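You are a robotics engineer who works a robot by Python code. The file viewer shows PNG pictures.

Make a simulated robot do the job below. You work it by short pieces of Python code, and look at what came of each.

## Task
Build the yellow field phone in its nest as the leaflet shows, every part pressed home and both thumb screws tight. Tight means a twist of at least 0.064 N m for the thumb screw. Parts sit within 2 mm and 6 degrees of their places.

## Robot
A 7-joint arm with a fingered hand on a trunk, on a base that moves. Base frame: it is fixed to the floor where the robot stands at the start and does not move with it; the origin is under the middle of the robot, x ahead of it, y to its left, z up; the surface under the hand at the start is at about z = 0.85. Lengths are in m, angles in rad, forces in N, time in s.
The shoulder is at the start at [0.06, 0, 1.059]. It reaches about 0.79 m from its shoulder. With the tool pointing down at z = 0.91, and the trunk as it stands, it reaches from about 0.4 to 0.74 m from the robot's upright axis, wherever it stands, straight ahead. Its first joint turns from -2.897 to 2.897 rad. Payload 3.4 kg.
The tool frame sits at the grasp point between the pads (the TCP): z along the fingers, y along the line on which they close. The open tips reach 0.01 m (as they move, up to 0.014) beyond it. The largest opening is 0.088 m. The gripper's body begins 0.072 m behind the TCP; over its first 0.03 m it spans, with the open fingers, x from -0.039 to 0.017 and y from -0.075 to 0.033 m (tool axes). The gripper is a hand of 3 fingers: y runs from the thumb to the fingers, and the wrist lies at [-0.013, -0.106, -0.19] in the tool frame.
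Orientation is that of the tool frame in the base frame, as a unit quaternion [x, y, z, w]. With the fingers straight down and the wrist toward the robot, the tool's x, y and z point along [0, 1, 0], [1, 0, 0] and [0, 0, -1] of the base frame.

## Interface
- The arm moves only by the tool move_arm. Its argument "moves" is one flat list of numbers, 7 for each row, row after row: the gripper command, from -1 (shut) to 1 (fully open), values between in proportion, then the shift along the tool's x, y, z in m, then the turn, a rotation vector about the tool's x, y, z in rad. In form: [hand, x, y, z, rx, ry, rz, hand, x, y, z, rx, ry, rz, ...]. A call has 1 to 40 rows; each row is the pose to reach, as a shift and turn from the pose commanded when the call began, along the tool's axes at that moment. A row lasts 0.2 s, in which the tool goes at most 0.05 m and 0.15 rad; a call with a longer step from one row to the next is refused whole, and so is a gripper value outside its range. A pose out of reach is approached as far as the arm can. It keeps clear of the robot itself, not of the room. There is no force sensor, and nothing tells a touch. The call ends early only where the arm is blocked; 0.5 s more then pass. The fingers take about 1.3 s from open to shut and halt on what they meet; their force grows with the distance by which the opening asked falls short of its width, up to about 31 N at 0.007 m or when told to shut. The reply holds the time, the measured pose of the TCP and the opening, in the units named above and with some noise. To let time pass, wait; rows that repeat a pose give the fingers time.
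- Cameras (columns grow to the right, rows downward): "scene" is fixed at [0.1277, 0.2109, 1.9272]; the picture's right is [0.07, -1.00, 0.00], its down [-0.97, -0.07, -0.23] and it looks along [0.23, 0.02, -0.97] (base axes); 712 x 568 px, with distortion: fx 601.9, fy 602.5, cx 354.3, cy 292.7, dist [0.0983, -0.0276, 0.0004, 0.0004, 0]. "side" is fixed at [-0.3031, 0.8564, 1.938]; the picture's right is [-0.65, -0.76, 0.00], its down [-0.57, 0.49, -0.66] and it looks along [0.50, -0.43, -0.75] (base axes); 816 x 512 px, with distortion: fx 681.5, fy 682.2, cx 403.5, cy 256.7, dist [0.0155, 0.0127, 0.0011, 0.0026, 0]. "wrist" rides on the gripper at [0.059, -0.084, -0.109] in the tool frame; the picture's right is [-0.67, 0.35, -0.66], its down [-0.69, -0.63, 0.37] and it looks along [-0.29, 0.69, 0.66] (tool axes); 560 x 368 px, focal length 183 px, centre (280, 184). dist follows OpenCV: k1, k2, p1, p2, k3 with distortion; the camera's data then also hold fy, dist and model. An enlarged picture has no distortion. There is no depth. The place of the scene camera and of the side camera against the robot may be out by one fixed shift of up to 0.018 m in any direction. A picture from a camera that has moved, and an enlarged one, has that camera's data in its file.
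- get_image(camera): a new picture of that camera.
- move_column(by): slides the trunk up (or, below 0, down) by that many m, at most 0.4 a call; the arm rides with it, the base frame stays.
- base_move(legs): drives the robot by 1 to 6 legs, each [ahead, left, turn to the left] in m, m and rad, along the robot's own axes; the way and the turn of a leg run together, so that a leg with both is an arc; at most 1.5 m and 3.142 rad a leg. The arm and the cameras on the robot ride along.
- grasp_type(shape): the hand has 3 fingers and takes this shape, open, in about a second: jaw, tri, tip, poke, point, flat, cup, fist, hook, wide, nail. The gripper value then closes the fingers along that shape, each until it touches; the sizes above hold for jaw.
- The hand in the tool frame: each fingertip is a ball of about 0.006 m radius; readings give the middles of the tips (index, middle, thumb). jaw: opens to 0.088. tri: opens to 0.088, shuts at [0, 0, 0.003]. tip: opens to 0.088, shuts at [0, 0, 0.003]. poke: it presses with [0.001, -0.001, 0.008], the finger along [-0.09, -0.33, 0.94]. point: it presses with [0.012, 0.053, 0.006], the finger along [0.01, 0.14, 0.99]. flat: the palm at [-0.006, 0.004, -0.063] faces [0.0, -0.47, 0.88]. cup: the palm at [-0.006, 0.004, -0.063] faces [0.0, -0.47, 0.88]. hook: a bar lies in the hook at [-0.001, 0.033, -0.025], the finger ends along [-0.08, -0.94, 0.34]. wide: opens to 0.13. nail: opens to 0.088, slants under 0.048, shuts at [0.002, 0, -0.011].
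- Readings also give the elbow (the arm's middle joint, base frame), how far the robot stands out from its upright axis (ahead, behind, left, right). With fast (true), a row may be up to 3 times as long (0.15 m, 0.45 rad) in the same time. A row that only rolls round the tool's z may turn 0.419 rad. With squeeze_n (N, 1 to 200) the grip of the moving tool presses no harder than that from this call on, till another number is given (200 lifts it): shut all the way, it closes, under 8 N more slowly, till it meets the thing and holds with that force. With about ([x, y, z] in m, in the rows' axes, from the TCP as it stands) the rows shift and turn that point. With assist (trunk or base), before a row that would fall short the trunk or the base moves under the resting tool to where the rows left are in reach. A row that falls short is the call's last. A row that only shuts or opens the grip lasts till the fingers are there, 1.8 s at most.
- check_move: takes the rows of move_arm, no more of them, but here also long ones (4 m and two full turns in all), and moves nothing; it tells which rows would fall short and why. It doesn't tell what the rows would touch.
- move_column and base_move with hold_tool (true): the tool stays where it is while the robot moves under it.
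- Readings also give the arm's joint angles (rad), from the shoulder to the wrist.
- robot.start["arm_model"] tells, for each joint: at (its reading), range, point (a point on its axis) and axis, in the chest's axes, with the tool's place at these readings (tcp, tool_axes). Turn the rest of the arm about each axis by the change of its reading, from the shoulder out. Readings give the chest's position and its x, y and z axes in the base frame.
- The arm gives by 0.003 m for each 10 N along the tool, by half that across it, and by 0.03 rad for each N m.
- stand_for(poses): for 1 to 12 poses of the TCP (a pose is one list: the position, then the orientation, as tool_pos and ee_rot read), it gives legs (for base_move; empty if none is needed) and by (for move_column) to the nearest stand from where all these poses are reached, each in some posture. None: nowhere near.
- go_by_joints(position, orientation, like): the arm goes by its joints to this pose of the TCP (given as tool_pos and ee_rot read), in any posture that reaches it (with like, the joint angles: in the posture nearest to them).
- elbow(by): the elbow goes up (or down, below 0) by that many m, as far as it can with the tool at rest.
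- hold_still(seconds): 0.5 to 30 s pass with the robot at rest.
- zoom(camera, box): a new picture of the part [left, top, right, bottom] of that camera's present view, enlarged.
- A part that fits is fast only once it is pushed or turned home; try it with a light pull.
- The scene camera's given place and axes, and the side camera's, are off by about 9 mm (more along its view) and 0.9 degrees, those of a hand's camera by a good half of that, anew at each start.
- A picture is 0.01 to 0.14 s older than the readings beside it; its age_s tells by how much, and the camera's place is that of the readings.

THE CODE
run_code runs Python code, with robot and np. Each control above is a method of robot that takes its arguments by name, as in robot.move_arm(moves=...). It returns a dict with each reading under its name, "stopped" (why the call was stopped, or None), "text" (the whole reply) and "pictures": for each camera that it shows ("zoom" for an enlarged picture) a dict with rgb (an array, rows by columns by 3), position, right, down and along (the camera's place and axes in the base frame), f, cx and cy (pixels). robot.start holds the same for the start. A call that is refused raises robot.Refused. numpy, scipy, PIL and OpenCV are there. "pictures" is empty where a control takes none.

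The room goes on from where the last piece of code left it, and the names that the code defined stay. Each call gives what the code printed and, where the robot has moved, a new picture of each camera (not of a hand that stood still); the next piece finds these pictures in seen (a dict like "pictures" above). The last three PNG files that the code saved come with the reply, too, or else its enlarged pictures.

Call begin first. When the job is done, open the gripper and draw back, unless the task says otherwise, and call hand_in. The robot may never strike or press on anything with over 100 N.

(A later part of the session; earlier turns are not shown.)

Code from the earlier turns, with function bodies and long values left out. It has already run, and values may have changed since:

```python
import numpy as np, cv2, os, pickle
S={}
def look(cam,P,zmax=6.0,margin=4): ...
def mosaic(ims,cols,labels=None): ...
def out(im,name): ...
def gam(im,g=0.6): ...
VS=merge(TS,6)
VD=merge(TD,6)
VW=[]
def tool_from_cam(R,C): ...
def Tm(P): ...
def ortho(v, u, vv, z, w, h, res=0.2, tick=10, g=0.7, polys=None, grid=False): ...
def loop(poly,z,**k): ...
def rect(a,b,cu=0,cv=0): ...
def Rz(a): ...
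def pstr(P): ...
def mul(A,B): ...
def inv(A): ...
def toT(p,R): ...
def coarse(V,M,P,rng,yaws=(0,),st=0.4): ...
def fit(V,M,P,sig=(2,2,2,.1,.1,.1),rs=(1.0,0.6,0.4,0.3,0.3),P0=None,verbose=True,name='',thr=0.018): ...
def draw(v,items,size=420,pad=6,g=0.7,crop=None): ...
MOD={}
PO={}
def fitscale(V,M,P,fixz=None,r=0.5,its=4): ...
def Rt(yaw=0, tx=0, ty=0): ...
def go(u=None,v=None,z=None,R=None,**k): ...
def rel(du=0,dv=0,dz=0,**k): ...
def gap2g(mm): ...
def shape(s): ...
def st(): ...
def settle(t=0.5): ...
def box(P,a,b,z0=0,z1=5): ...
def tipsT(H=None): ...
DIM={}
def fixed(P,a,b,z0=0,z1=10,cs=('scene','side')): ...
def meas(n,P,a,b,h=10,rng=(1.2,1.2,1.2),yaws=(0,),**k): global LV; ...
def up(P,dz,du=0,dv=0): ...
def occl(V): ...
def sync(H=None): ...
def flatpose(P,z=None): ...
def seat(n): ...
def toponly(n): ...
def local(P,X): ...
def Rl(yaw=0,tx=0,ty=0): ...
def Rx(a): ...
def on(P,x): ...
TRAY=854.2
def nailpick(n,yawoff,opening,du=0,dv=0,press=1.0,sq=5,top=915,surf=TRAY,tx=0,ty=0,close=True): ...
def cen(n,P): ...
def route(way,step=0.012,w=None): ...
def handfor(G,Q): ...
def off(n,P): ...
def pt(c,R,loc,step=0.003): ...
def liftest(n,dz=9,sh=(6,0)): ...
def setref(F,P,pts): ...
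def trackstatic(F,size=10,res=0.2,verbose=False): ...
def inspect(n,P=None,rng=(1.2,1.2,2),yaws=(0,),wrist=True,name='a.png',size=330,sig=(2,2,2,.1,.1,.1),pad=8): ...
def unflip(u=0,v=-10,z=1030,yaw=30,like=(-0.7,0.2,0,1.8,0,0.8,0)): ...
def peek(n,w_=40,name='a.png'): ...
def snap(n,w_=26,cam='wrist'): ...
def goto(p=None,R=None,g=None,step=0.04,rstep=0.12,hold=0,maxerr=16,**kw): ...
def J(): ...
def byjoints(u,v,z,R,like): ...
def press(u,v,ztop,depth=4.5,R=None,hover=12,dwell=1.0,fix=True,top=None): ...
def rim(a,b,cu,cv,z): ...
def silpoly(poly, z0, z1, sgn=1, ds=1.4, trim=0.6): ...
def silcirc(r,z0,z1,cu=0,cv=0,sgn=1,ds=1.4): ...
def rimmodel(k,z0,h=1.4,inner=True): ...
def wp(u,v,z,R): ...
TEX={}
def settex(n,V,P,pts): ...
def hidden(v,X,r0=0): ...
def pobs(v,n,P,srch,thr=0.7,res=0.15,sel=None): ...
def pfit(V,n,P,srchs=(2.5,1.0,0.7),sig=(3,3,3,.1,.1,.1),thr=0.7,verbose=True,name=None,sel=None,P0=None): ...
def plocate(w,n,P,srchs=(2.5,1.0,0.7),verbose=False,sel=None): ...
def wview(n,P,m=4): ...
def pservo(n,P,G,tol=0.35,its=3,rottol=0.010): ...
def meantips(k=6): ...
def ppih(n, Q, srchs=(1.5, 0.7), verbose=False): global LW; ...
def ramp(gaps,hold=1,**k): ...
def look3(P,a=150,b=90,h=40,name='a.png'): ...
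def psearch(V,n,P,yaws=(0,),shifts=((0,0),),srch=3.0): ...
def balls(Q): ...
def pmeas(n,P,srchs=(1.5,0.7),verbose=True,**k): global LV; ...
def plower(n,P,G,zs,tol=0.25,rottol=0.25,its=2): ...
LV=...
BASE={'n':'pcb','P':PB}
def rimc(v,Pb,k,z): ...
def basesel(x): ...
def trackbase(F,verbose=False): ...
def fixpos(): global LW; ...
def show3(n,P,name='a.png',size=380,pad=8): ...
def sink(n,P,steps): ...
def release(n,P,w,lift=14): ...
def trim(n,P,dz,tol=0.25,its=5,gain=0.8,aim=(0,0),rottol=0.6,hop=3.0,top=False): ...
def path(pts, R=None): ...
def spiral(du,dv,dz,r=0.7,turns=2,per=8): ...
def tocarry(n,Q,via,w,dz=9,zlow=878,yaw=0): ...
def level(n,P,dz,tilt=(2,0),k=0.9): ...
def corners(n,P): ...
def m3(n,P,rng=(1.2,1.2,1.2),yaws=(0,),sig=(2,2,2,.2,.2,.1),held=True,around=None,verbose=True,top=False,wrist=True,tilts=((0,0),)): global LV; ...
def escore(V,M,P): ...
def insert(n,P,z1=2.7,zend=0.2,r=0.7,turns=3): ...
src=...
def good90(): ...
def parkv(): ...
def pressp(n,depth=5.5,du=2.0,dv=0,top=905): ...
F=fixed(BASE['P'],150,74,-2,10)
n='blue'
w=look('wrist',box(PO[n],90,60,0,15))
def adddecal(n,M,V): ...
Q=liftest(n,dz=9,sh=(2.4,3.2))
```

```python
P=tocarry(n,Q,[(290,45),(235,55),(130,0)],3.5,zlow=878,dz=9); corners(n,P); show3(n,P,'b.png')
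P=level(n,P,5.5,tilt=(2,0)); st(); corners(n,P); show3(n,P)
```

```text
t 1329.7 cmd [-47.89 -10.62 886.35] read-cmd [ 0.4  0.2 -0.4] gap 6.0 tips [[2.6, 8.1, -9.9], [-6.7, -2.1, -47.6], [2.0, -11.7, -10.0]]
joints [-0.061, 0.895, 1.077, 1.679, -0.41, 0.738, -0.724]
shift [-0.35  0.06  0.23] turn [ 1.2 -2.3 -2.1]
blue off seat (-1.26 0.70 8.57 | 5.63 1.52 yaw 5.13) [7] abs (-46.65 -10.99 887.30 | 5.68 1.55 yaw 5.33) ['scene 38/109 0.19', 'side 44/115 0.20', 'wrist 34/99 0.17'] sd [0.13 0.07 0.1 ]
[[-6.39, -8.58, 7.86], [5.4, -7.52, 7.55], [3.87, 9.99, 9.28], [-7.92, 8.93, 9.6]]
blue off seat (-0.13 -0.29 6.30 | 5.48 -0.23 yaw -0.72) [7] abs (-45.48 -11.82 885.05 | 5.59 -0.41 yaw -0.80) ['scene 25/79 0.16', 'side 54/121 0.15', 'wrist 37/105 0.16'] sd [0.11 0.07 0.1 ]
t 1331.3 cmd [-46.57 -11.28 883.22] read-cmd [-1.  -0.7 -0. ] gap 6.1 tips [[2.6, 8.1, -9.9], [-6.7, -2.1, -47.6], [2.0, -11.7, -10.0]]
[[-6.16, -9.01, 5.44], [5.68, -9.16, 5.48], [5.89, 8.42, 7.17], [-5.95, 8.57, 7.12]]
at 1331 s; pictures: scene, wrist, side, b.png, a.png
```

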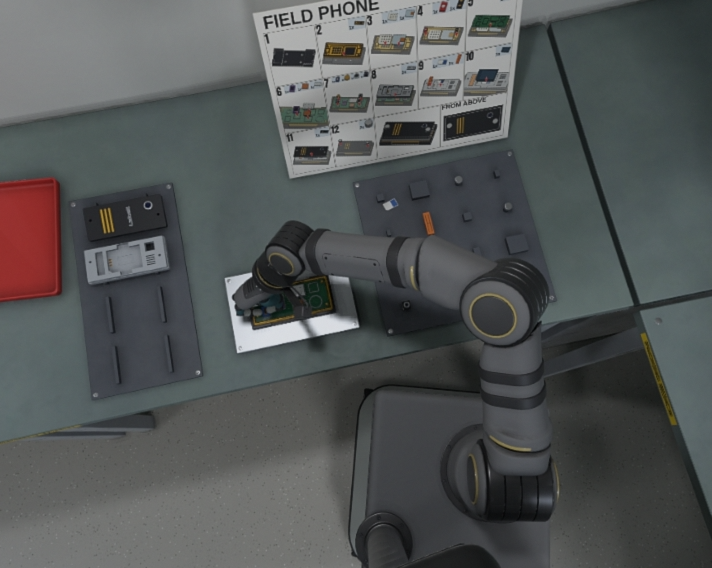

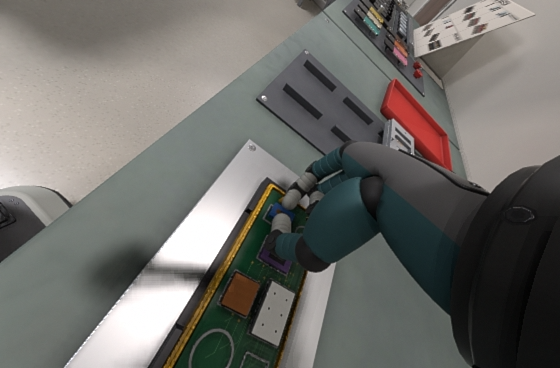

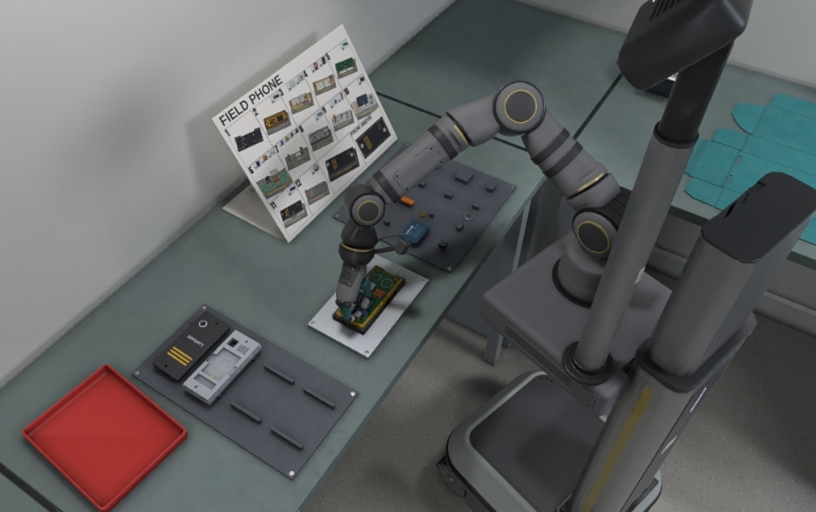

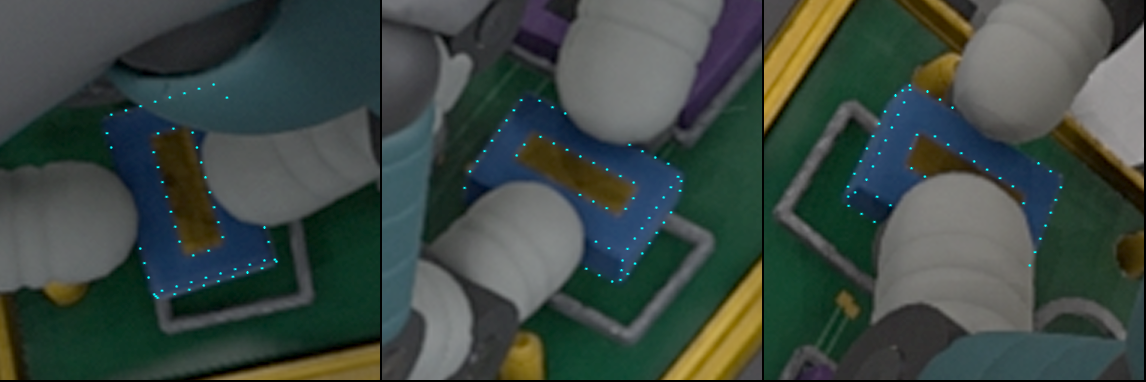

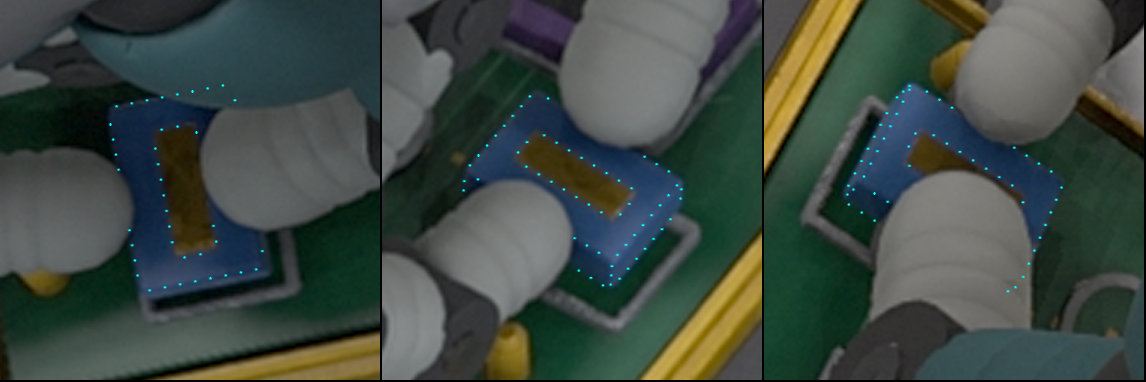

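```python
print([local(P,t).round(1) for t in tipsT(LV[2].H)])
for k in range(3):
    e=off(n,P)[1]; rel(-e[0]*0.5,-e[1]*0.5,-1.2,step=0.0006); settle(); P=m3(n,up(P,-1.0),rng=(1.2,1.2,1.2),yaws=(-3,0,3)); st()
    if Tm(S['p'])[2]-Tm(S['cp'])[2]>2.2: break
corners(n,P); show3(n,P)
```

```text
[array([-10.6,   0.3,   7.6]), array([-5.3, 18.6, 42.9]), array([ 9. ,  0.4, 10.6])]
blue off seat (-0.20 -0.58 5.59 | 4.32 0.12 yaw -0.83) [6] abs (-45.58 -12.11 884.32 | 4.32 0.29 yaw -0.77) ['scene 28/104 0.17', 'side 52/121 0.15', 'wrist 46/107 0.13'] sd [0.12 0.06 0.1 ]
t 1332.7 cmd [-46.5  -11.14 882.02] read-cmd [-1.1 -1.  -0. ] gap 6.1 tips [[2.6, 8.1, -9.9], [-6.7, -2.1, -47.6], [2.0, -11.7, -10.0]]
blue off seat (0.14 0.39 4.67 | 4.62 -1.09 yaw -0.72) [8] abs (-45.28 -11.13 883.39 | 4.42 -0.58 yaw -0.68) ['scene 32/121 0.19', 'side 50/116 0.16', 'wrist 44/101 0.14'] sd [0.1  0.07 0.1 ]
t 1333.8 cmd [-46.4  -10.85 880.82] read-cmd [ 0.5 -0.1  0.9] gap 6.1 tips [[2.6, 8.1, -9.9], [-6.7, -2.1, -47.6], [2.0, -11.7, -10.0]]
blue off seat (0.07 0.26 3.52 | 4.41 -0.38 yaw -0.68) [8] abs (-45.30 -11.31 882.26 | 4.30 -0.14 yaw -0.67) ['scene 30/109 0.16', 'side 50/116 0.15', 'wrist 41/102 0.14'] sd [0.11 0.07 0.1 ]
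t 1335.0 cmd [-46.47 -11.04 879.62] read-cmd [ 1.1 -0.6  0.8] gap 6.1 tips [[2.6, 8.1, -9.9], [-6.7, -2.1, -47.6], [2.0, -11.7, -10.0]]
[[-5.95, -8.47, 2.81], [5.9, -8.61, 2.88], [6.09, 9.0, 4.24], [-5.75, 9.14, 4.16]]
at 1335 s; pictures: scene, wrist, side, a.png
```

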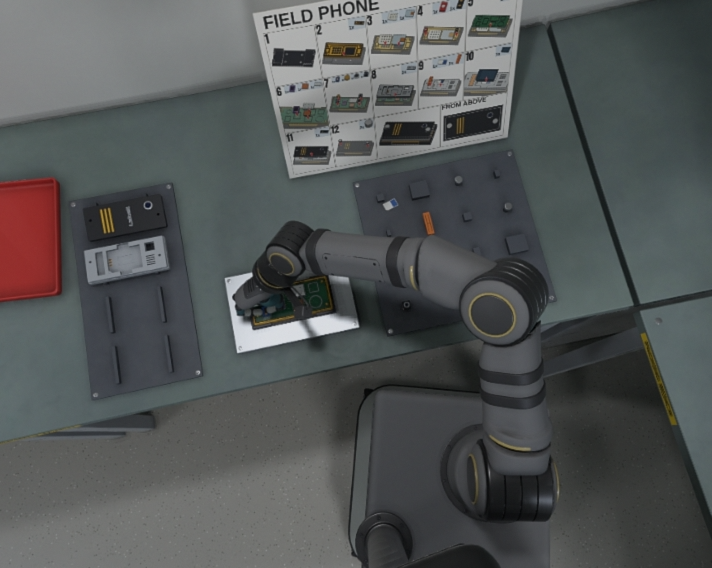

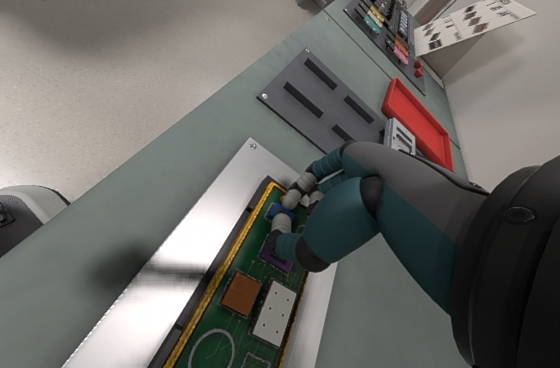

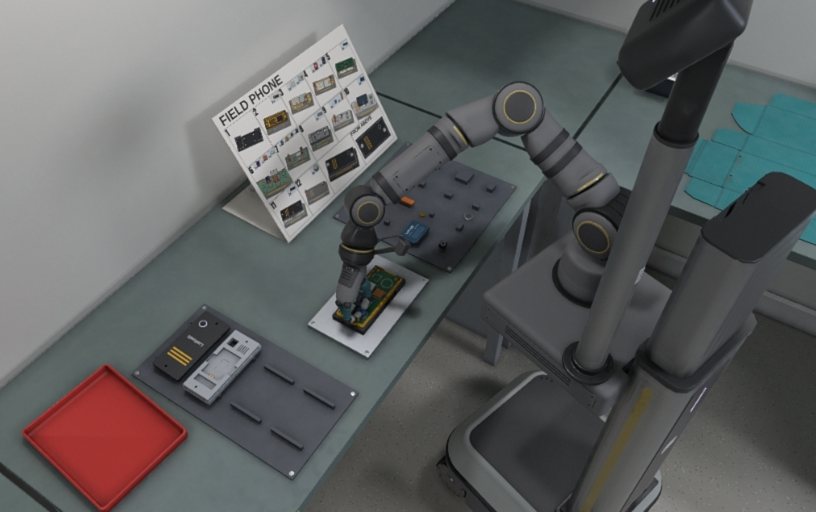

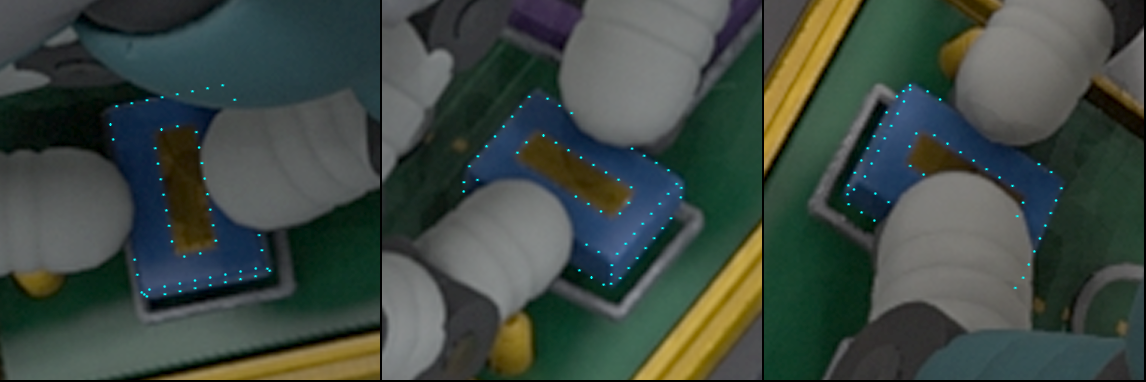

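```python
for k in range(3):
    e=off(n,P)[1]; z0=e[2]; rel(-e[0]*0.3,-e[1]*0.3,-1.1,step=0.0006); settle(); P=m3(n,up(P,-0.8),rng=(1.2,1.2,1.2),yaws=(-3,0,3)); st()
    if Tm(S['p'])[2]-Tm(S['cp'])[2]>2.2 or off(n,P)[1][2]<0.7: break
corners(n,P); show3(n,P)
```

```text
blue off seat (1.54 0.92 3.16 | 11.72 -1.63 yaw -3.53) [8] abs (-43.86 -10.81 881.97 | 12.32 -1.83 yaw -3.90) ['scene 30/93 0.18', 'side 45/119 0.14', 'wrist 23/83 0.22'] sd [0.13 0.09 0.14]
t 1336.6 cmd [-46.49 -11.12 878.52] read-cmd [0.9 1.8 1.9] gap 6.2 tips [[2.6, 8.1, -9.9], [-6.7, -2.1, -47.6], [2.0, -11.7, -10.0]]
blue off seat (0.81 1.35 2.50 | 7.89 0.14 yaw -1.35) [8] abs (-44.79 -10.40 881.26 | 7.73 0.10 yaw -1.15) ['scene 31/79 0.14', 'side 60/120 0.14', 'wrist 30/81 0.14'] sd [0.11 0.08 0.1 ]
t 1337.9 cmd [-46.95 -11.4  877.42] read-cmd [0.6 1.  2.6] gap 6.2 tips [[2.6, 8.1, -9.9], [-6.7, -2.1, -47.6], [2.0, -11.7, -10.0]]
[[-5.32, -7.26, 1.3], [6.52, -7.54, 1.27], [6.93, 9.95, 3.7], [-4.9, 10.23, 3.73]]
at 1338 s; pictures: scene, wrist, side, a.png
```

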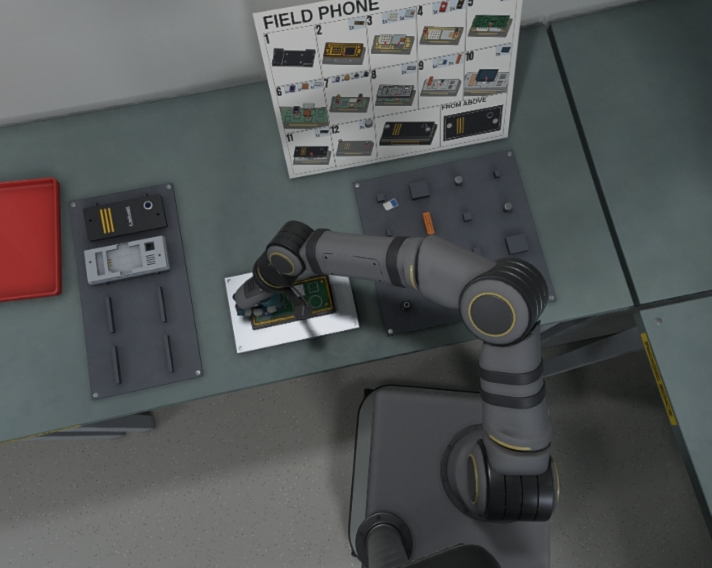

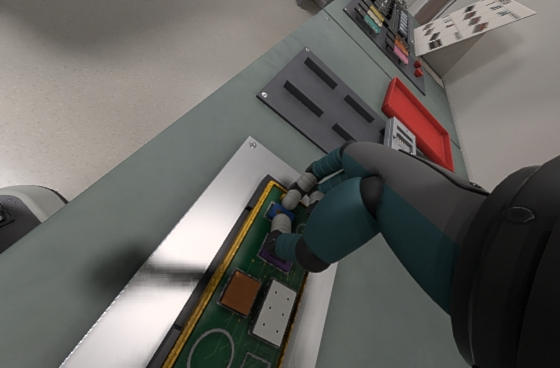

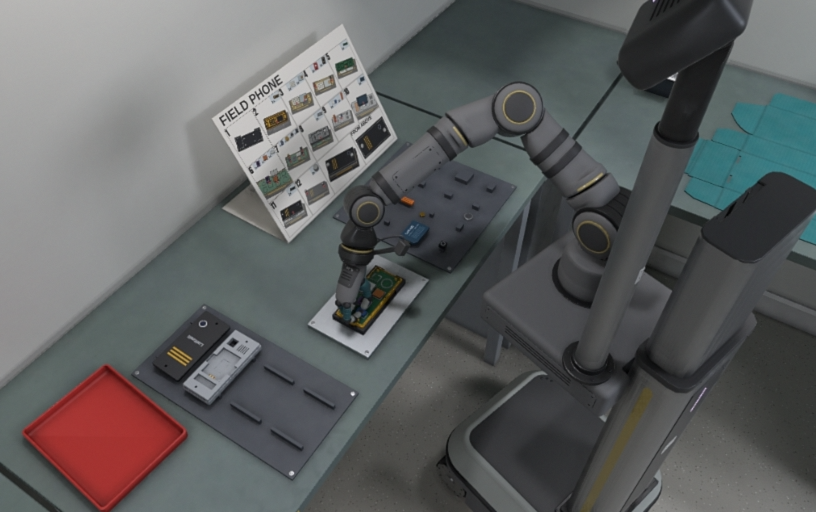

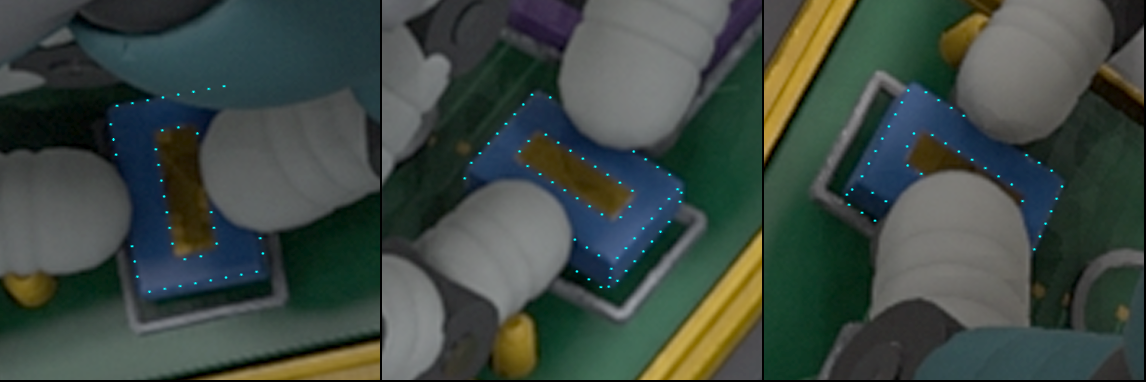

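```python
rel(0.4,0.2,3.4,step=0.001); settle(); P=m3(n,mul(up(seat(n),4.6),(Rx(4.5),np.zeros(3))),yaws=(-3,0,3))
P=level(n,P,4.3,tilt=(4,9),k=1.0); st()
for k in range(5):
    e=off(n,P)[1]; rel(-e[0]*0.5,-e[1]*0.5,-0.9,step=0.0006); settle(); P=m3(n,up(P,-0.8),rng=(1.2,1.2,1.2),yaws=(-2,0,2)); st()
    if Tm(S['p'])[2]-Tm(S['cp'])[2]>1.8 or off(n,P)[1][2]<1.5: break
corners(n,P); show3(n,P)
```

```text
blue off seat (0.76 1.04 4.06 | 5.82 0.65 yaw -1.12) [8] abs (-44.77 -10.67 882.79 | 5.63 0.86 yaw -1.06) ['scene 35/80 0.12', 'side 64/121 0.12', 'wrist 45/105 0.14'] sd [0.11 0.07 0.09]
blue off seat (0.23 0.24 5.14 | 5.98 6.66 yaw 0.13) [7] abs (-45.26 -11.48 883.88 | 6.10 6.67 yaw 0.23) ['scene 35/87 0.15', 'side 56/116 0.15', 'wrist 33/88 0.14'] sd [0.1  0.07 0.09]
t 1341.7 cmd [-47.55 -12.36 881.36] read-cmd [0.4 0.3 0.4] gap 6.2 tips [[2.6, 8.1, -9.9], [-6.7, -2.1, -47.6], [2.0, -11.7, -10.0]]
blue off seat (0.36 -0.06 3.51 | 6.24 7.25 yaw 0.10) [6] abs (-45.15 -11.80 882.23 | 5.94 7.10 yaw 0.16) ['scene 30/84 0.17', 'side 49/112 0.18', 'wrist 32/82 0.13'] sd [0.11 0.08 0.1 ]
t 1342.9 cmd [-47.67 -12.48 880.46] read-cmd [2.  0.8 0.4] gap 6.2 tips [[2.6, 8.1, -9.9], [-6.7, -2.1, -47.6], [2.0, -11.7, -10.0]]
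blue off seat (-0.47 0.05 2.82 | 5.70 6.61 yaw 0.04) [6] abs (-46.03 -11.67 881.54 | 5.61 6.78 yaw 0.17) ['scene 28/86 0.16', 'side 47/112 0.17', 'wrist 34/86 0.15'] sd [0.1  0.07 0.1 ]
t 1344.1 cmd [-47.85 -12.45 879.56] read-cmd [0.1 0.7 1.3] gap 6.2 tips [[2.6, 8.1, -9.9], [-6.7, -2.1, -47.6], [2.0, -11.7, -10.0]]
blue off seat (-0.36 -0.04 1.46 | 7.98 7.99 yaw 0.41) [6] abs (-45.92 -11.77 880.17 | 8.13 8.24 yaw 0.48) ['scene 41/87 0.15', 'side 46/115 0.19', 'wrist 41/85 0.14'] sd [0.12 0.08 0.09]
t 1345.3 cmd [-47.61 -12.47 878.66] read-cmd [-0.2  0.1 -0.1] gap 6.2 tips [[2.6, 8.1, -9.9], [-6.7, -2.1, -47.6], [2.0, -11.7, -10.0]]
[[-6.33, -8.83, 1.07], [5.4, -8.75, -0.58], [5.61, 8.75, 1.85], [-6.11, 8.66, 3.5]]
at 1345 s; pictures: scene, wrist, side, a.png
```

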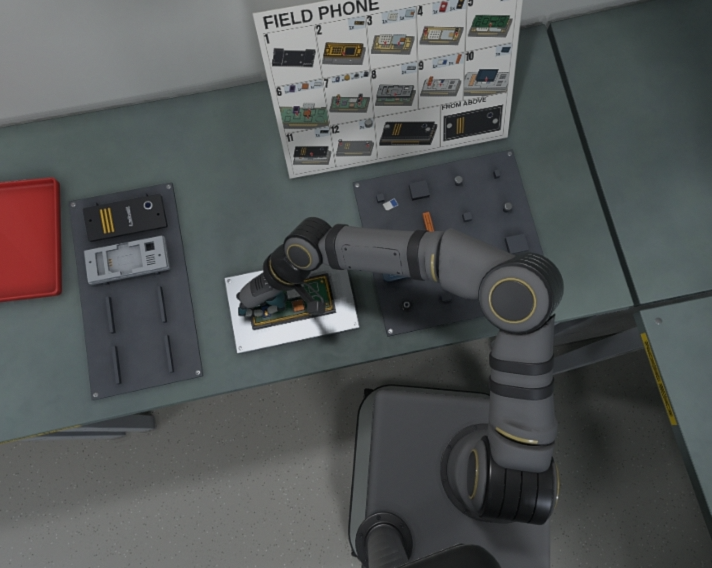

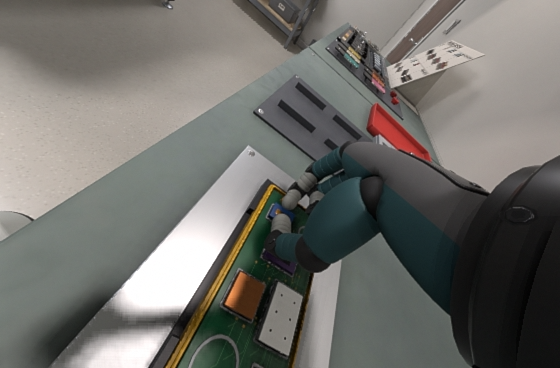

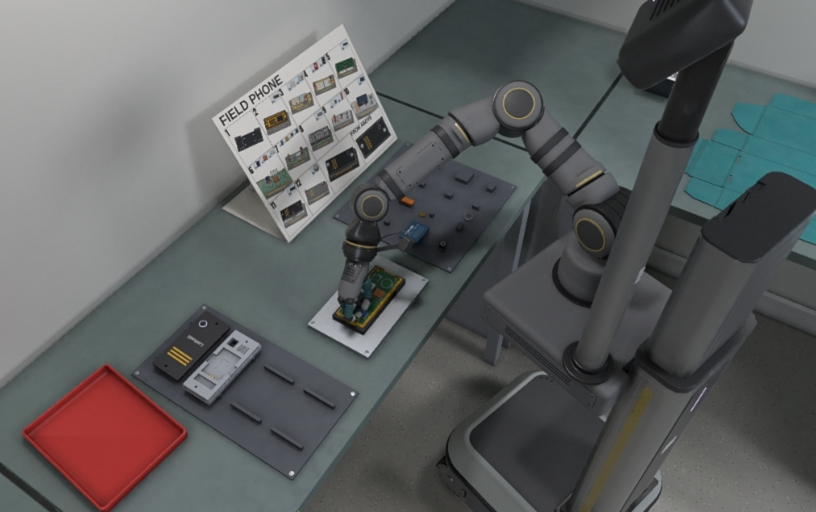

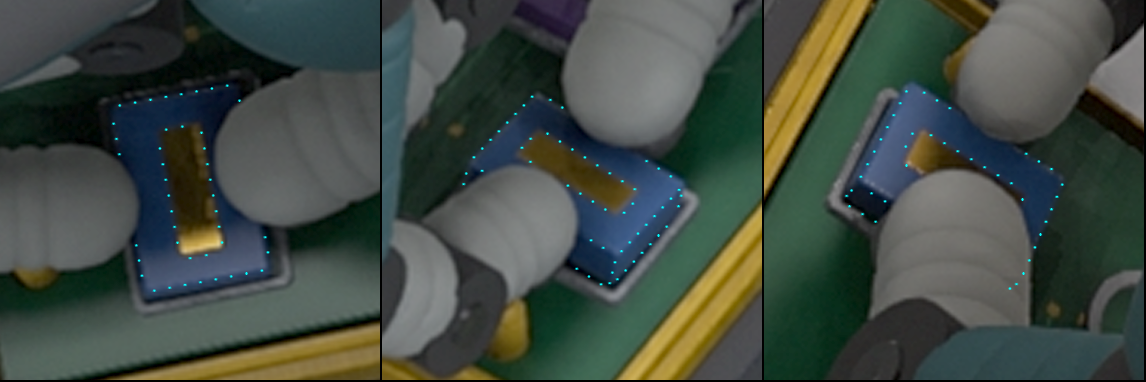

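```python
rel(0.6,0,0,step=0.0003); settle(); ramp([10,14.5],hold=3); st(); rel(dz=4,step=0.001); rel(dz=14,step=0.005); parkv()
P=inspect(n,name='a.png',size=330); corners(n,P)
```

```text
t 1348.6 cmd [-47.01 -12.47 878.66] read-cmd [-1.1  1.2  1.4] gap 13.9 tips [[3.5, 12.5, -9.5], [-6.7, -2.1, -47.6], [2.1, -15.2, -10.8]]
blue off seat (-0.09 0.12 -0.50 | 1.16 0.72 yaw 0.33) [10] abs (-46.26 -11.80 878.23 | 1.17 0.72 yaw 0.43) ['scene 39/114 0.21', 'side 81/114 0.06', 'wrist 62/114 0.12'] sd [0.06 0.06 0.05]
[[-5.96, -8.75, -0.6], [5.88, -8.68, -0.75], [5.78, 8.98, -0.39], [-6.06, 8.91, -0.24]]
at 1354 s; pictures: scene, wrist, side, a.png
```

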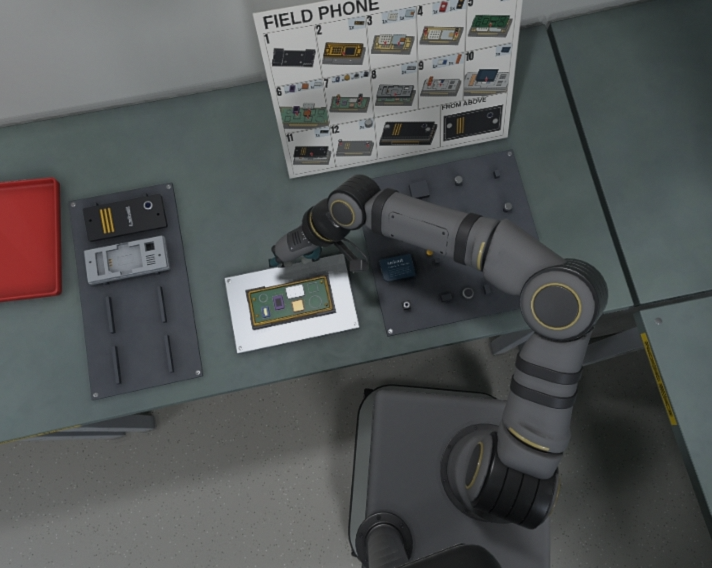

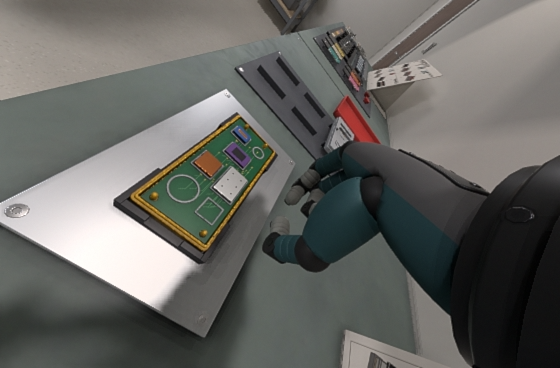

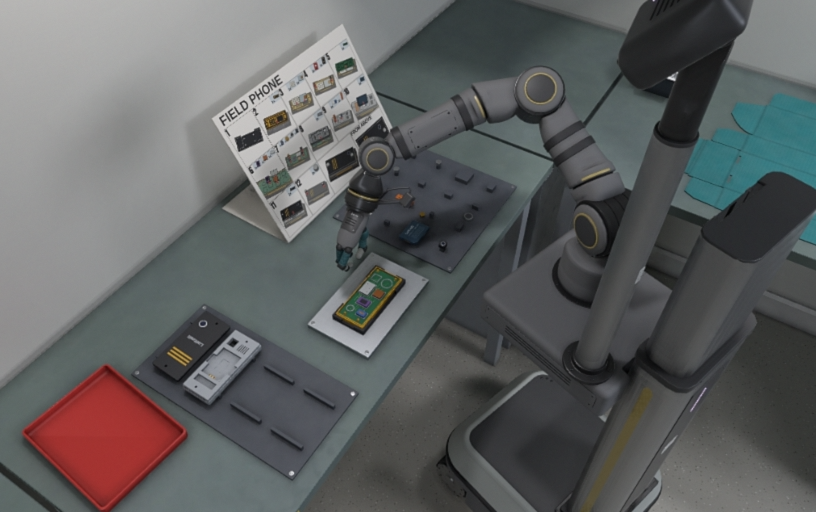

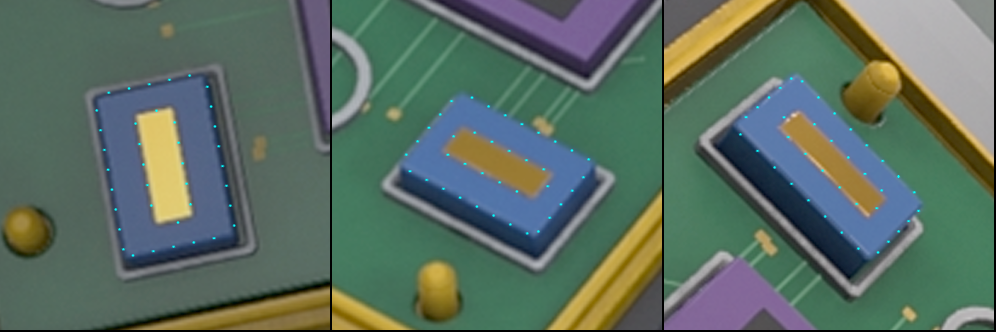

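```python
s_=open('/workdir/lib10.py').read(); i0=s_.index('def pobs'); i1=s_.index('def pfit'); src=s_[i0:i1].replace("            X0=on(P0,x[:3]); C0=camT(rv)","            if k not in T.get('allow',{}).get(i,T.get('allow0',range(99))): continue\n            X0=on(P0,x[:3]); C0=camT(rv)")
src+='''
def addmarks(nb,V,Pb,pts):
    T=TEX[nb]; T.setdefault('allow',{}); T.setdefault('allow0',list(range(len(T['refs'])))); k0=len(T['refs']); T['refs']+=[(v,Pb) for v in V]
    for p in pts: T['allow'][len(T['pts'])]=list(range(k0,k0+len(V))); T['pts'].append(np.array(p,float))
'''
open('/workdir/lib10.py','a').write('\n'+src); exec(src)
BASE['placed']=['shield','brown','purple','blue']; pts=[]
for k,loc,sz in (('shield',[(x,y) for x in (-9,0,9) for y in (-5,5)],4),('purple',rect(9.8,13.9),4.5),('blue',[(0,6),(0,-6)],5)):
    Pk=inspect(k,name=None); Pk=mul(inv(BASE['P']),flatpose(Pk))
    pts+=[(*on(Pk,(x,y,DIM[k][2]+(0.4 if k!='shield' else 0))),sz) for x,y in loc]
F=occl(fixed(BASE['P'],140,64,0,8)); trackbase(F,verbose=True); w=wview('pcb',BASE['P']); plocate(w,'pcb',BASE['P'],sel=basesel,verbose=True)
addmarks('pcb',F[:1],BASE['P'],pts); print(np.round(pts,1).tolist())
pfit(F+[w],'pcb',BASE['P'],sel=lambda x:x[2]>4); pfit(F+[w],'pcb',BASE['P'],sel=basesel)
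n='motor'
route([((150,40,930),Rt(80)),((264,40,925),Rt(70))],step=0.035); J()
P=meas(n,PO[n],12,12,5,rng=(0.8,0.8,0),sig=(1,1,.02,.002,.002,.001))
nailpick(n,70,19,close=False)
w=look('wrist',box(PO[n],90,60,0,15)); out(gam(w.rgb,0.7),'b.png')
```

```text
shield off seat (-0.03 0.09 -0.48 | 0.22 -0.29 yaw 0.13) [14] abs (10.80 13.27 878.25 | 0.22 -0.30 yaw 0.24) ['scene 45/132 0.22', 'side 95/132 0.07', 'wrist 89/132 0.05'] sd [0.04 0.05 0.05]
purple off seat (0.15 0.05 -0.43 | 0.43 0.38 yaw -0.13) [11] abs (-20.95 0.24 878.30 | 0.43 0.37 yaw -0.02) ['scene 44/62 0.12', 'side 56/62 0.04', 'wrist 62/62 0.02'] sd [0.06 0.07 0.06]
blue off seat (-0.15 0.12 -0.53 | 1.07 0.80 yaw 0.18) [10] abs (-46.26 -11.79 878.19 | 1.13 0.81 yaw 0.29) ['scene 37/114 0.20', 'side 79/114 0.07', 'wrist 65/114 0.11'] sd [0.06 0.06 0.05]
pcb (-0.98 0.06 876.78 | 0.00 0.00 yaw 0.11) ['scene 15/15 0.01', 'side 15/15 0.01'] sd [0.02 0.02 0.01] [0.01 0.01 0.03]
plocate (-1.42 0.17 877.60 | -0.01 0.02 yaw 0.12) ['wrist 14/15 0.02'] sd [0.12 0.02 0.17] [0.13 0.1  0.03]
[[2.8, 8.2, 5.6, 4.0], [2.8, 18.2, 5.6, 4.0], [11.8, 8.2, 5.6, 4.0], [11.8, 18.2, 5.6, 4.0], [20.8, 8.2, 5.6, 4.0], [20.8, 18.2, 5.6, 4.0], [-24.9, -6.8, 5.9, 4.5], [-15.1, -6.8, 5.9, 4.5], [-15.1, 7.1, 5.9, 4.5], [-24.9, 7.1, 5.9, 4.5], [-45.3, -5.8, 6.9, 5.0], [-45.3, -17.8, 6.9, 5.0]]
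pcb (-0.94 0.05 876.95 | 0.21 -0.36 yaw 0.01) ['scene 12/12 0.02', 'side 11/12 0.07', 'wrist 10/10 0.03'] sd [0.02 0.04 0.06] [0.29 0.14 0.05]
pcb (-0.98 0.06 876.80 | 0.05 -0.02 yaw 0.10) ['scene 27/27 0.01', 'side 27/27 0.05', 'wrist 25/25 0.04'] sd [0.01 0.01 0.03] [0.1  0.04 0.02]
joints [1.052, 0.906, 1.374, 1.922, -0.339, 0.846, -1.171]
motor (264.16 40.34 854.23 | 0.27 -0.15 yaw -0.00) ['scene 34/71 0.15', 'side 38/75 0.14'] sd [0.07 0.06 0.02]
servo 1 d=[ 0.39  0.28 -0.53] rot(mrad)=[-1.7 -2.4  2.2]
servo 2 d=[-1.3   0.18 -0.34] rot(mrad)=[-1.3 -0.8  2.5]
t 1365.1 cmd [263.39  41.18 853.19] read-cmd [-0.8  0.2  0.3] gap 19.1 tips [[1.8, 15.1, -9.5], [-7.5, -3.5, -40.3], [2.1, -15.8, -11.6]]
t 1366.7 cmd [263.39  41.18 849.03] read-cmd [0.6 0.2 1.7] gap 19.0 tips [[2.4, 14.8, -11.0], [-7.5, -3.5, -40.3], [2.1, -15.8, -11.6]]
at 1367 s; pictures: scene, wrist, side, b.png
```

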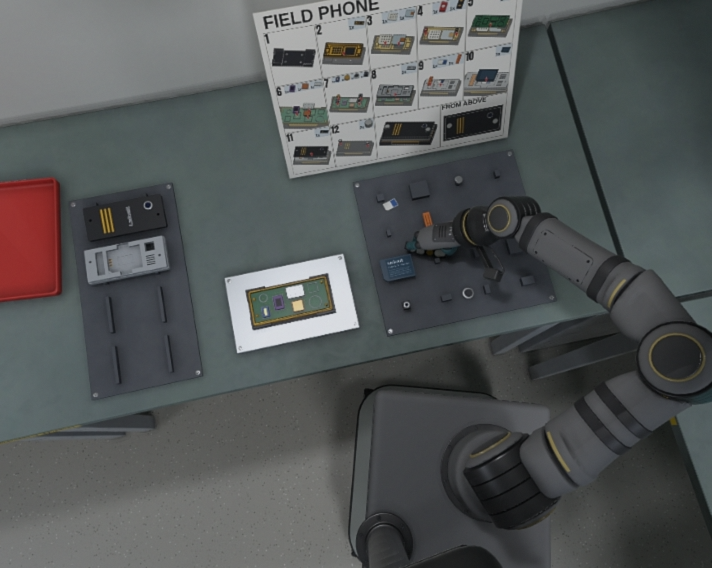

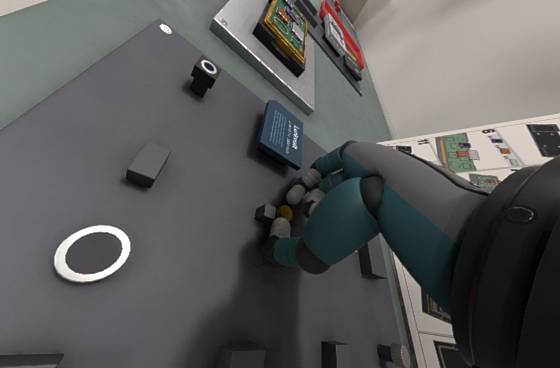

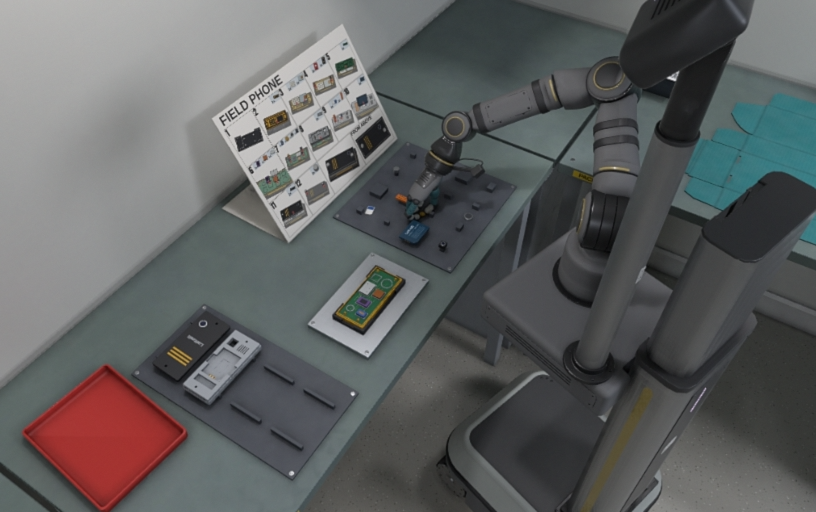

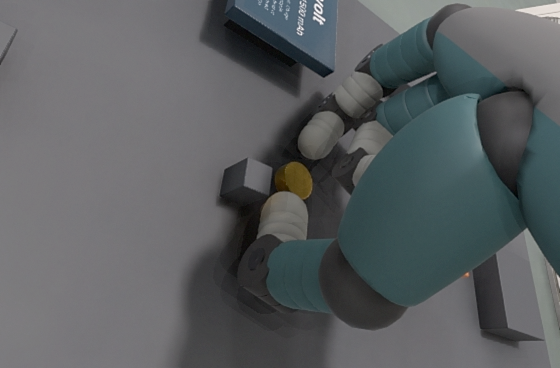

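```python
def intool(n,z=None):
    # the part lying on a known surface, seen in the tool frame (depth from the nail level)
    w=occl([look('wrist',box(PO[n],DIM[n][0]+6,DIM[n][1]+6,0,DIM[n][2]))])[0]; H=toT(*tool_from_cam(*w.pose()))
    P0=(PO[n][0],np.r_[PO[n][1][:2],on(H,(2,0,-4.5))[2] if z is None else z])
    P=fit([w],MOD[n],coarse([w],MOD[n],P0,(2,2,0)),sig=(2,2,.05,.002,.002,.01),verbose=False); return mul(inv(H),P),H
Q,H=intool(n); print(Q[1])
if abs(Q[1][0]-2.3)>0.6:
    d=H[0]@np.array([Q[1][0]-2.3,0,0]); rel(dz=2.5,step=0.001); rel(d[0],d[1],0,step=0.001); rel(dz=-2.5,step=0.001); settle(); Q,H=intool(n); print(Q[1])
if abs(Q[1][0]-2.3)<1.0:
    goto(g=gap2g(2),hold=4,squeeze_n=5); settle(); st()
    Q=liftest(n,dz=9,sh=(1.5,3.5)); print(pstr(Q))
```

```text
[ 1.3479 -1.135  -4.4994]
[ 1.8173 -0.8904 -4.499 ]
t 1371.6 cmd [263.71  42.07 849.03] read-cmd [ 1.3 -0.8  0.7] gap 7.5 tips [[3.2, 7.8, -10.9], [-6.6, -3.2, -47.1], [2.9, -11.6, -11.8]]
t 1375.4 cmd [263.71  42.07 858.03] read-cmd [ 0.6 -0.  -0.4] gap 7.2 tips [[2.5, 7.7, -10.6], [-6.7, -3.0, -48.0], [2.9, -11.6, -11.8]]
motor (265.32 39.44 860.70 | 1.97 -0.71 yaw -2.14) ['scene 29/44 0.07', 'side 21/39 0.09'] sd [0.19 0.16 0.25]
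  wrist (265.88 38.60 859.57 | 3.15 -0.88 yaw -2.16) ['wrist 27/34 0.06'] sd [0.45 0.52 0.66]
tips in part [[-9.4, 2.6, 7.6], [8.9, -3.7, 8.7]]
shift [ 0.01 -0.84  0.63] turn [ 0.   1.1 -0. ]
t 1379.3 cmd [263.71  42.07 858.03] read-cmd [0.  0.9 0.4] gap 6.0 tips [[2.9, 7.1, -9.3], [-6.7, -3.0, -48.0], [2.1, -13.0, -10.9]]
motor (266.39 39.92 860.81 | 0.81 -0.69 yaw -2.01) ['scene 27/47 0.07', 'side 20/41 0.13'] sd [0.24 0.15 0.28]
  wrist (265.11 38.83 861.90 | 0.89 -1.11 yaw -2.00) ['wrist 29/43 0.07'] sd [0.43 0.51 0.65]
tips in part [[-10.3, 2.5, 7.0], [9.1, -2.9, 8.5]]
(1.64 -2.91 -2.49 | -178.04 1.23 yaw -107.74)
at 1379 s; pictures: scene, wrist, side, a.png
```

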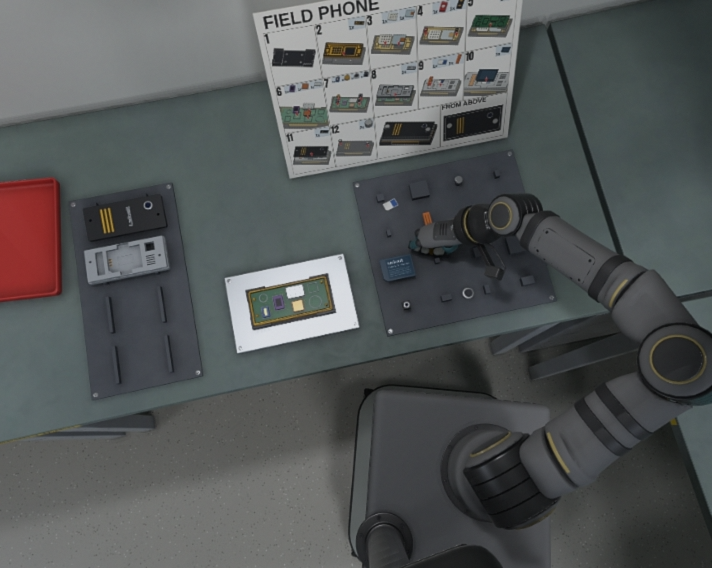

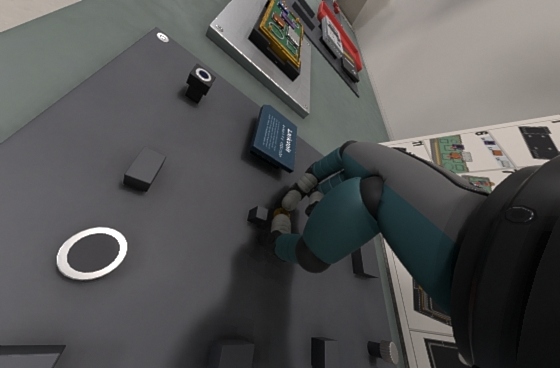

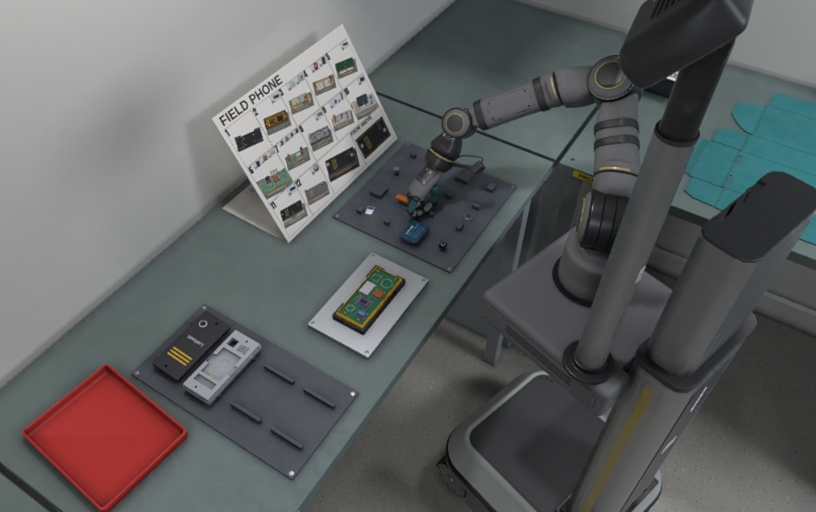

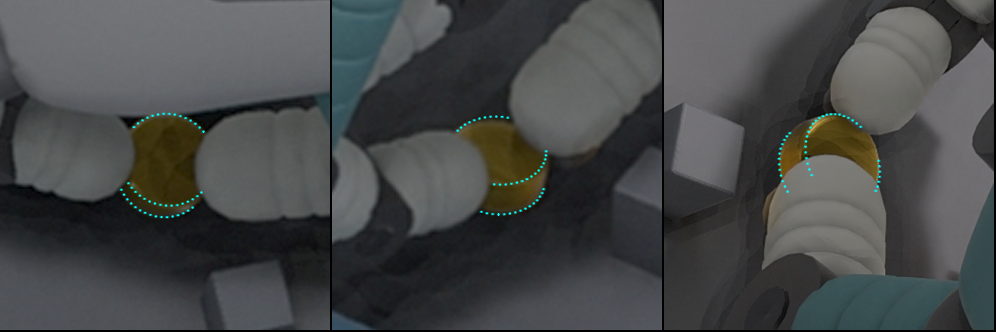

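```python
Q=(Rl(70).T@Rz(0),np.array([2.3,-2.9,-2.3]))
P=tocarry(n,Q,[(240,55),(130,10)],3.5,zlow=878,dz=8,yaw=-10); show3(n,P,'b.png'); print(pstr(mul(inv(LV[2].H),P)))
```

```text
t 1389.4 cmd [-47.54  17.52 885.43] read-cmd [ 0.2 -0.9  0.2] gap 5.1 tips [[2.9, 7.1, -9.3], [-6.7, -3.0, -48.0], [2.4, -11.5, -10.9]]
joints [-0.22, 0.574, 0.759, 1.923, -0.262, 0.213, -0.323]
shift [-0.49  0.65  0.49] turn [ 0.   1.6 -0. ]
motor off seat (-0.22 1.59 7.47 | 0.09 8.29 yaw -9.84) [11] abs (-46.41 15.82 886.13 | 0.61 9.04 yaw -9.61) ['scene 7/35 0.13', 'side 26/40 0.08', 'wrist 11/25 0.13'] sd [0.19 0.22 0.21]
(1.03 -1.96 -0.85 | -179.85 -8.16 yaw -110.30)
at 1389 s; pictures: scene, wrist, side, b.png
```

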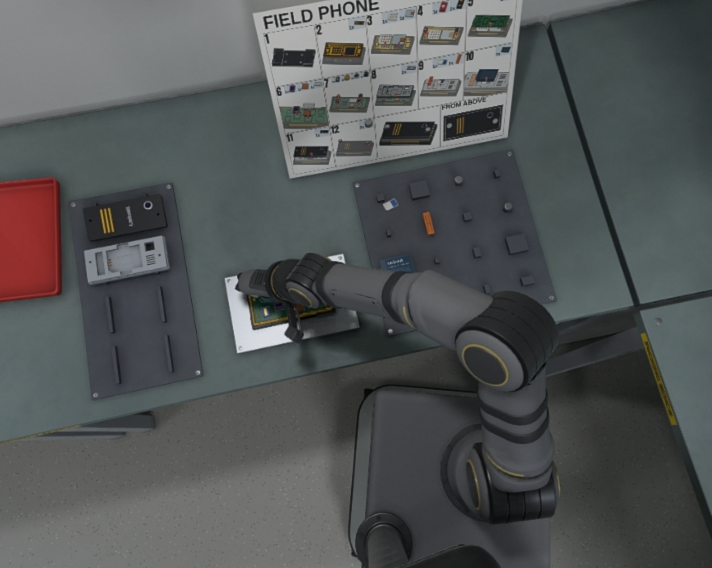

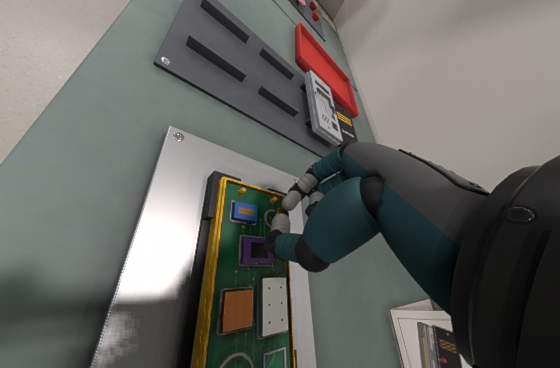

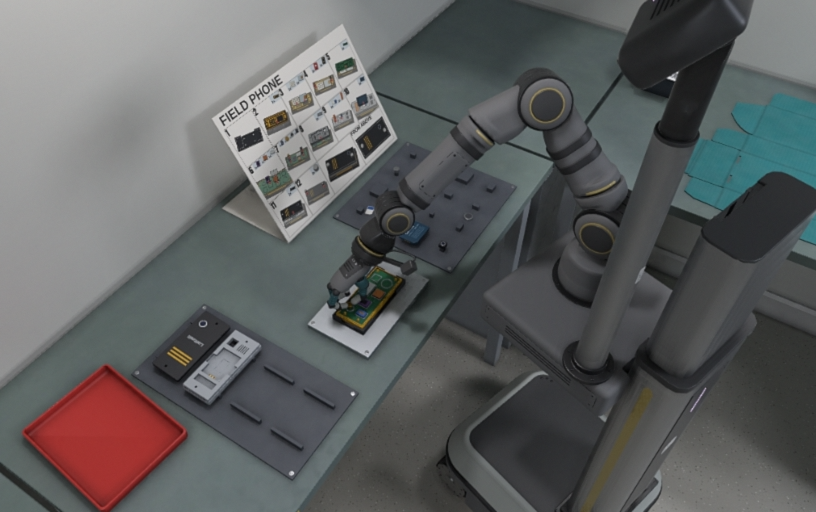

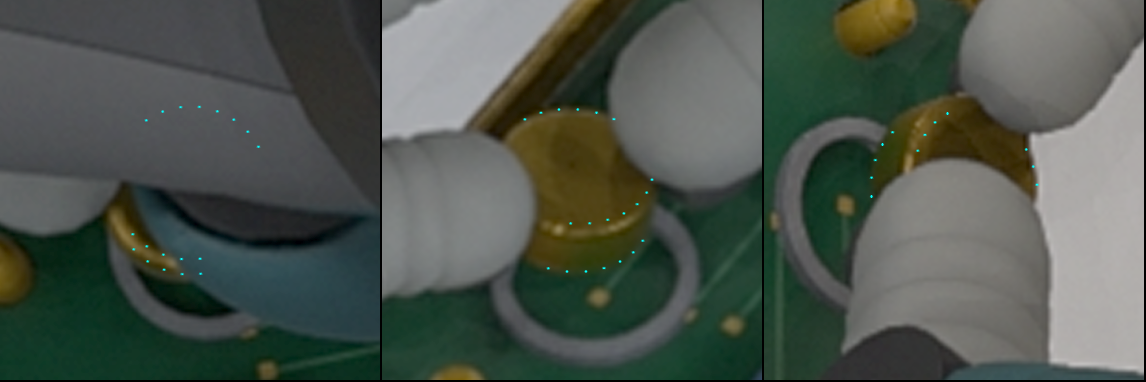

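```python
src='''
def stepdown(n,P,zend,stp=1.0,gain=0.5,maxn=8,yaws=(0,),sig=(2,2,2,.2,.2,.1),aim=(0,0),lim=2.0):
    for k in range(maxn):
        e=off(n,P)[1]-[aim[0],aim[1],0]
        if e[2]<zend: break
        g=np.where(abs(e[:2])>1.0,0.85,gain); d=-e[:2]*g; dz=-min(stp,max(0.6,e[2]-zend+0.3))
        rel(d[0],d[1],dz,step=0.0006); settle(); P=m3(n,up(P,dz*0.9,*d),rng=(1.2,1.2,0.8),yaws=yaws,sig=sig)
        r=Tm(S['p'])[2]-Tm(S['cp'])[2]; print('   read-cmd z %.1f gap %.1f'%(r,S['r']['finger_gap']*1000))
        if r>lim: break
    return P
'''
open('/workdir/lib10.py','a').write(src); exec(src); BASE['skip']=('scene',)
P=stepdown(n,P,3.0,stp=1.6,sig=(2,2,2,.06,.06,.01)); show3(n,P)
```

```text
motor off seat (0.34 -0.56 6.78 | 0.97 9.25 yaw -9.70) [10] abs (-45.83 13.61 885.53 | 1.63 10.08 yaw -9.49) ['side 27/45 0.05', 'wrist 15/35 0.14'] sd [0.15 0.2  0.2 ]
   read-cmd z -0.4 gap 5.9
motor off seat (0.42 0.04 5.69 | 1.95 10.63 yaw -9.52) [9] abs (-45.81 14.20 884.42 | 2.41 11.50 yaw -9.35) ['side 34/48 0.06', 'wrist 13/38 0.15'] sd [0.17 0.2  0.2 ]
   read-cmd z -0.2 gap 5.9
motor off seat (0.12 -0.06 3.32 | 6.41 11.24 yaw -8.70) [9] abs (-46.09 14.18 881.96 | 7.35 12.17 yaw -8.43) ['side 26/54 0.11', 'wrist 21/39 0.11'] sd [0.17 0.19 0.19]
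   read-cmd z -0.1 gap 5.7
motor off seat (-1.09 0.16 2.18 | 8.62 9.08 yaw -8.36) [8] abs (-47.05 14.28 880.96 | 9.20 7.87 yaw -8.18) ['side 14/52 0.20', 'wrist 18/37 0.14'] sd [0.2  0.23 0.22]
   read-cmd z -1.0 gap 5.7
at 1395 s; pictures: scene, wrist, side, a.png
```

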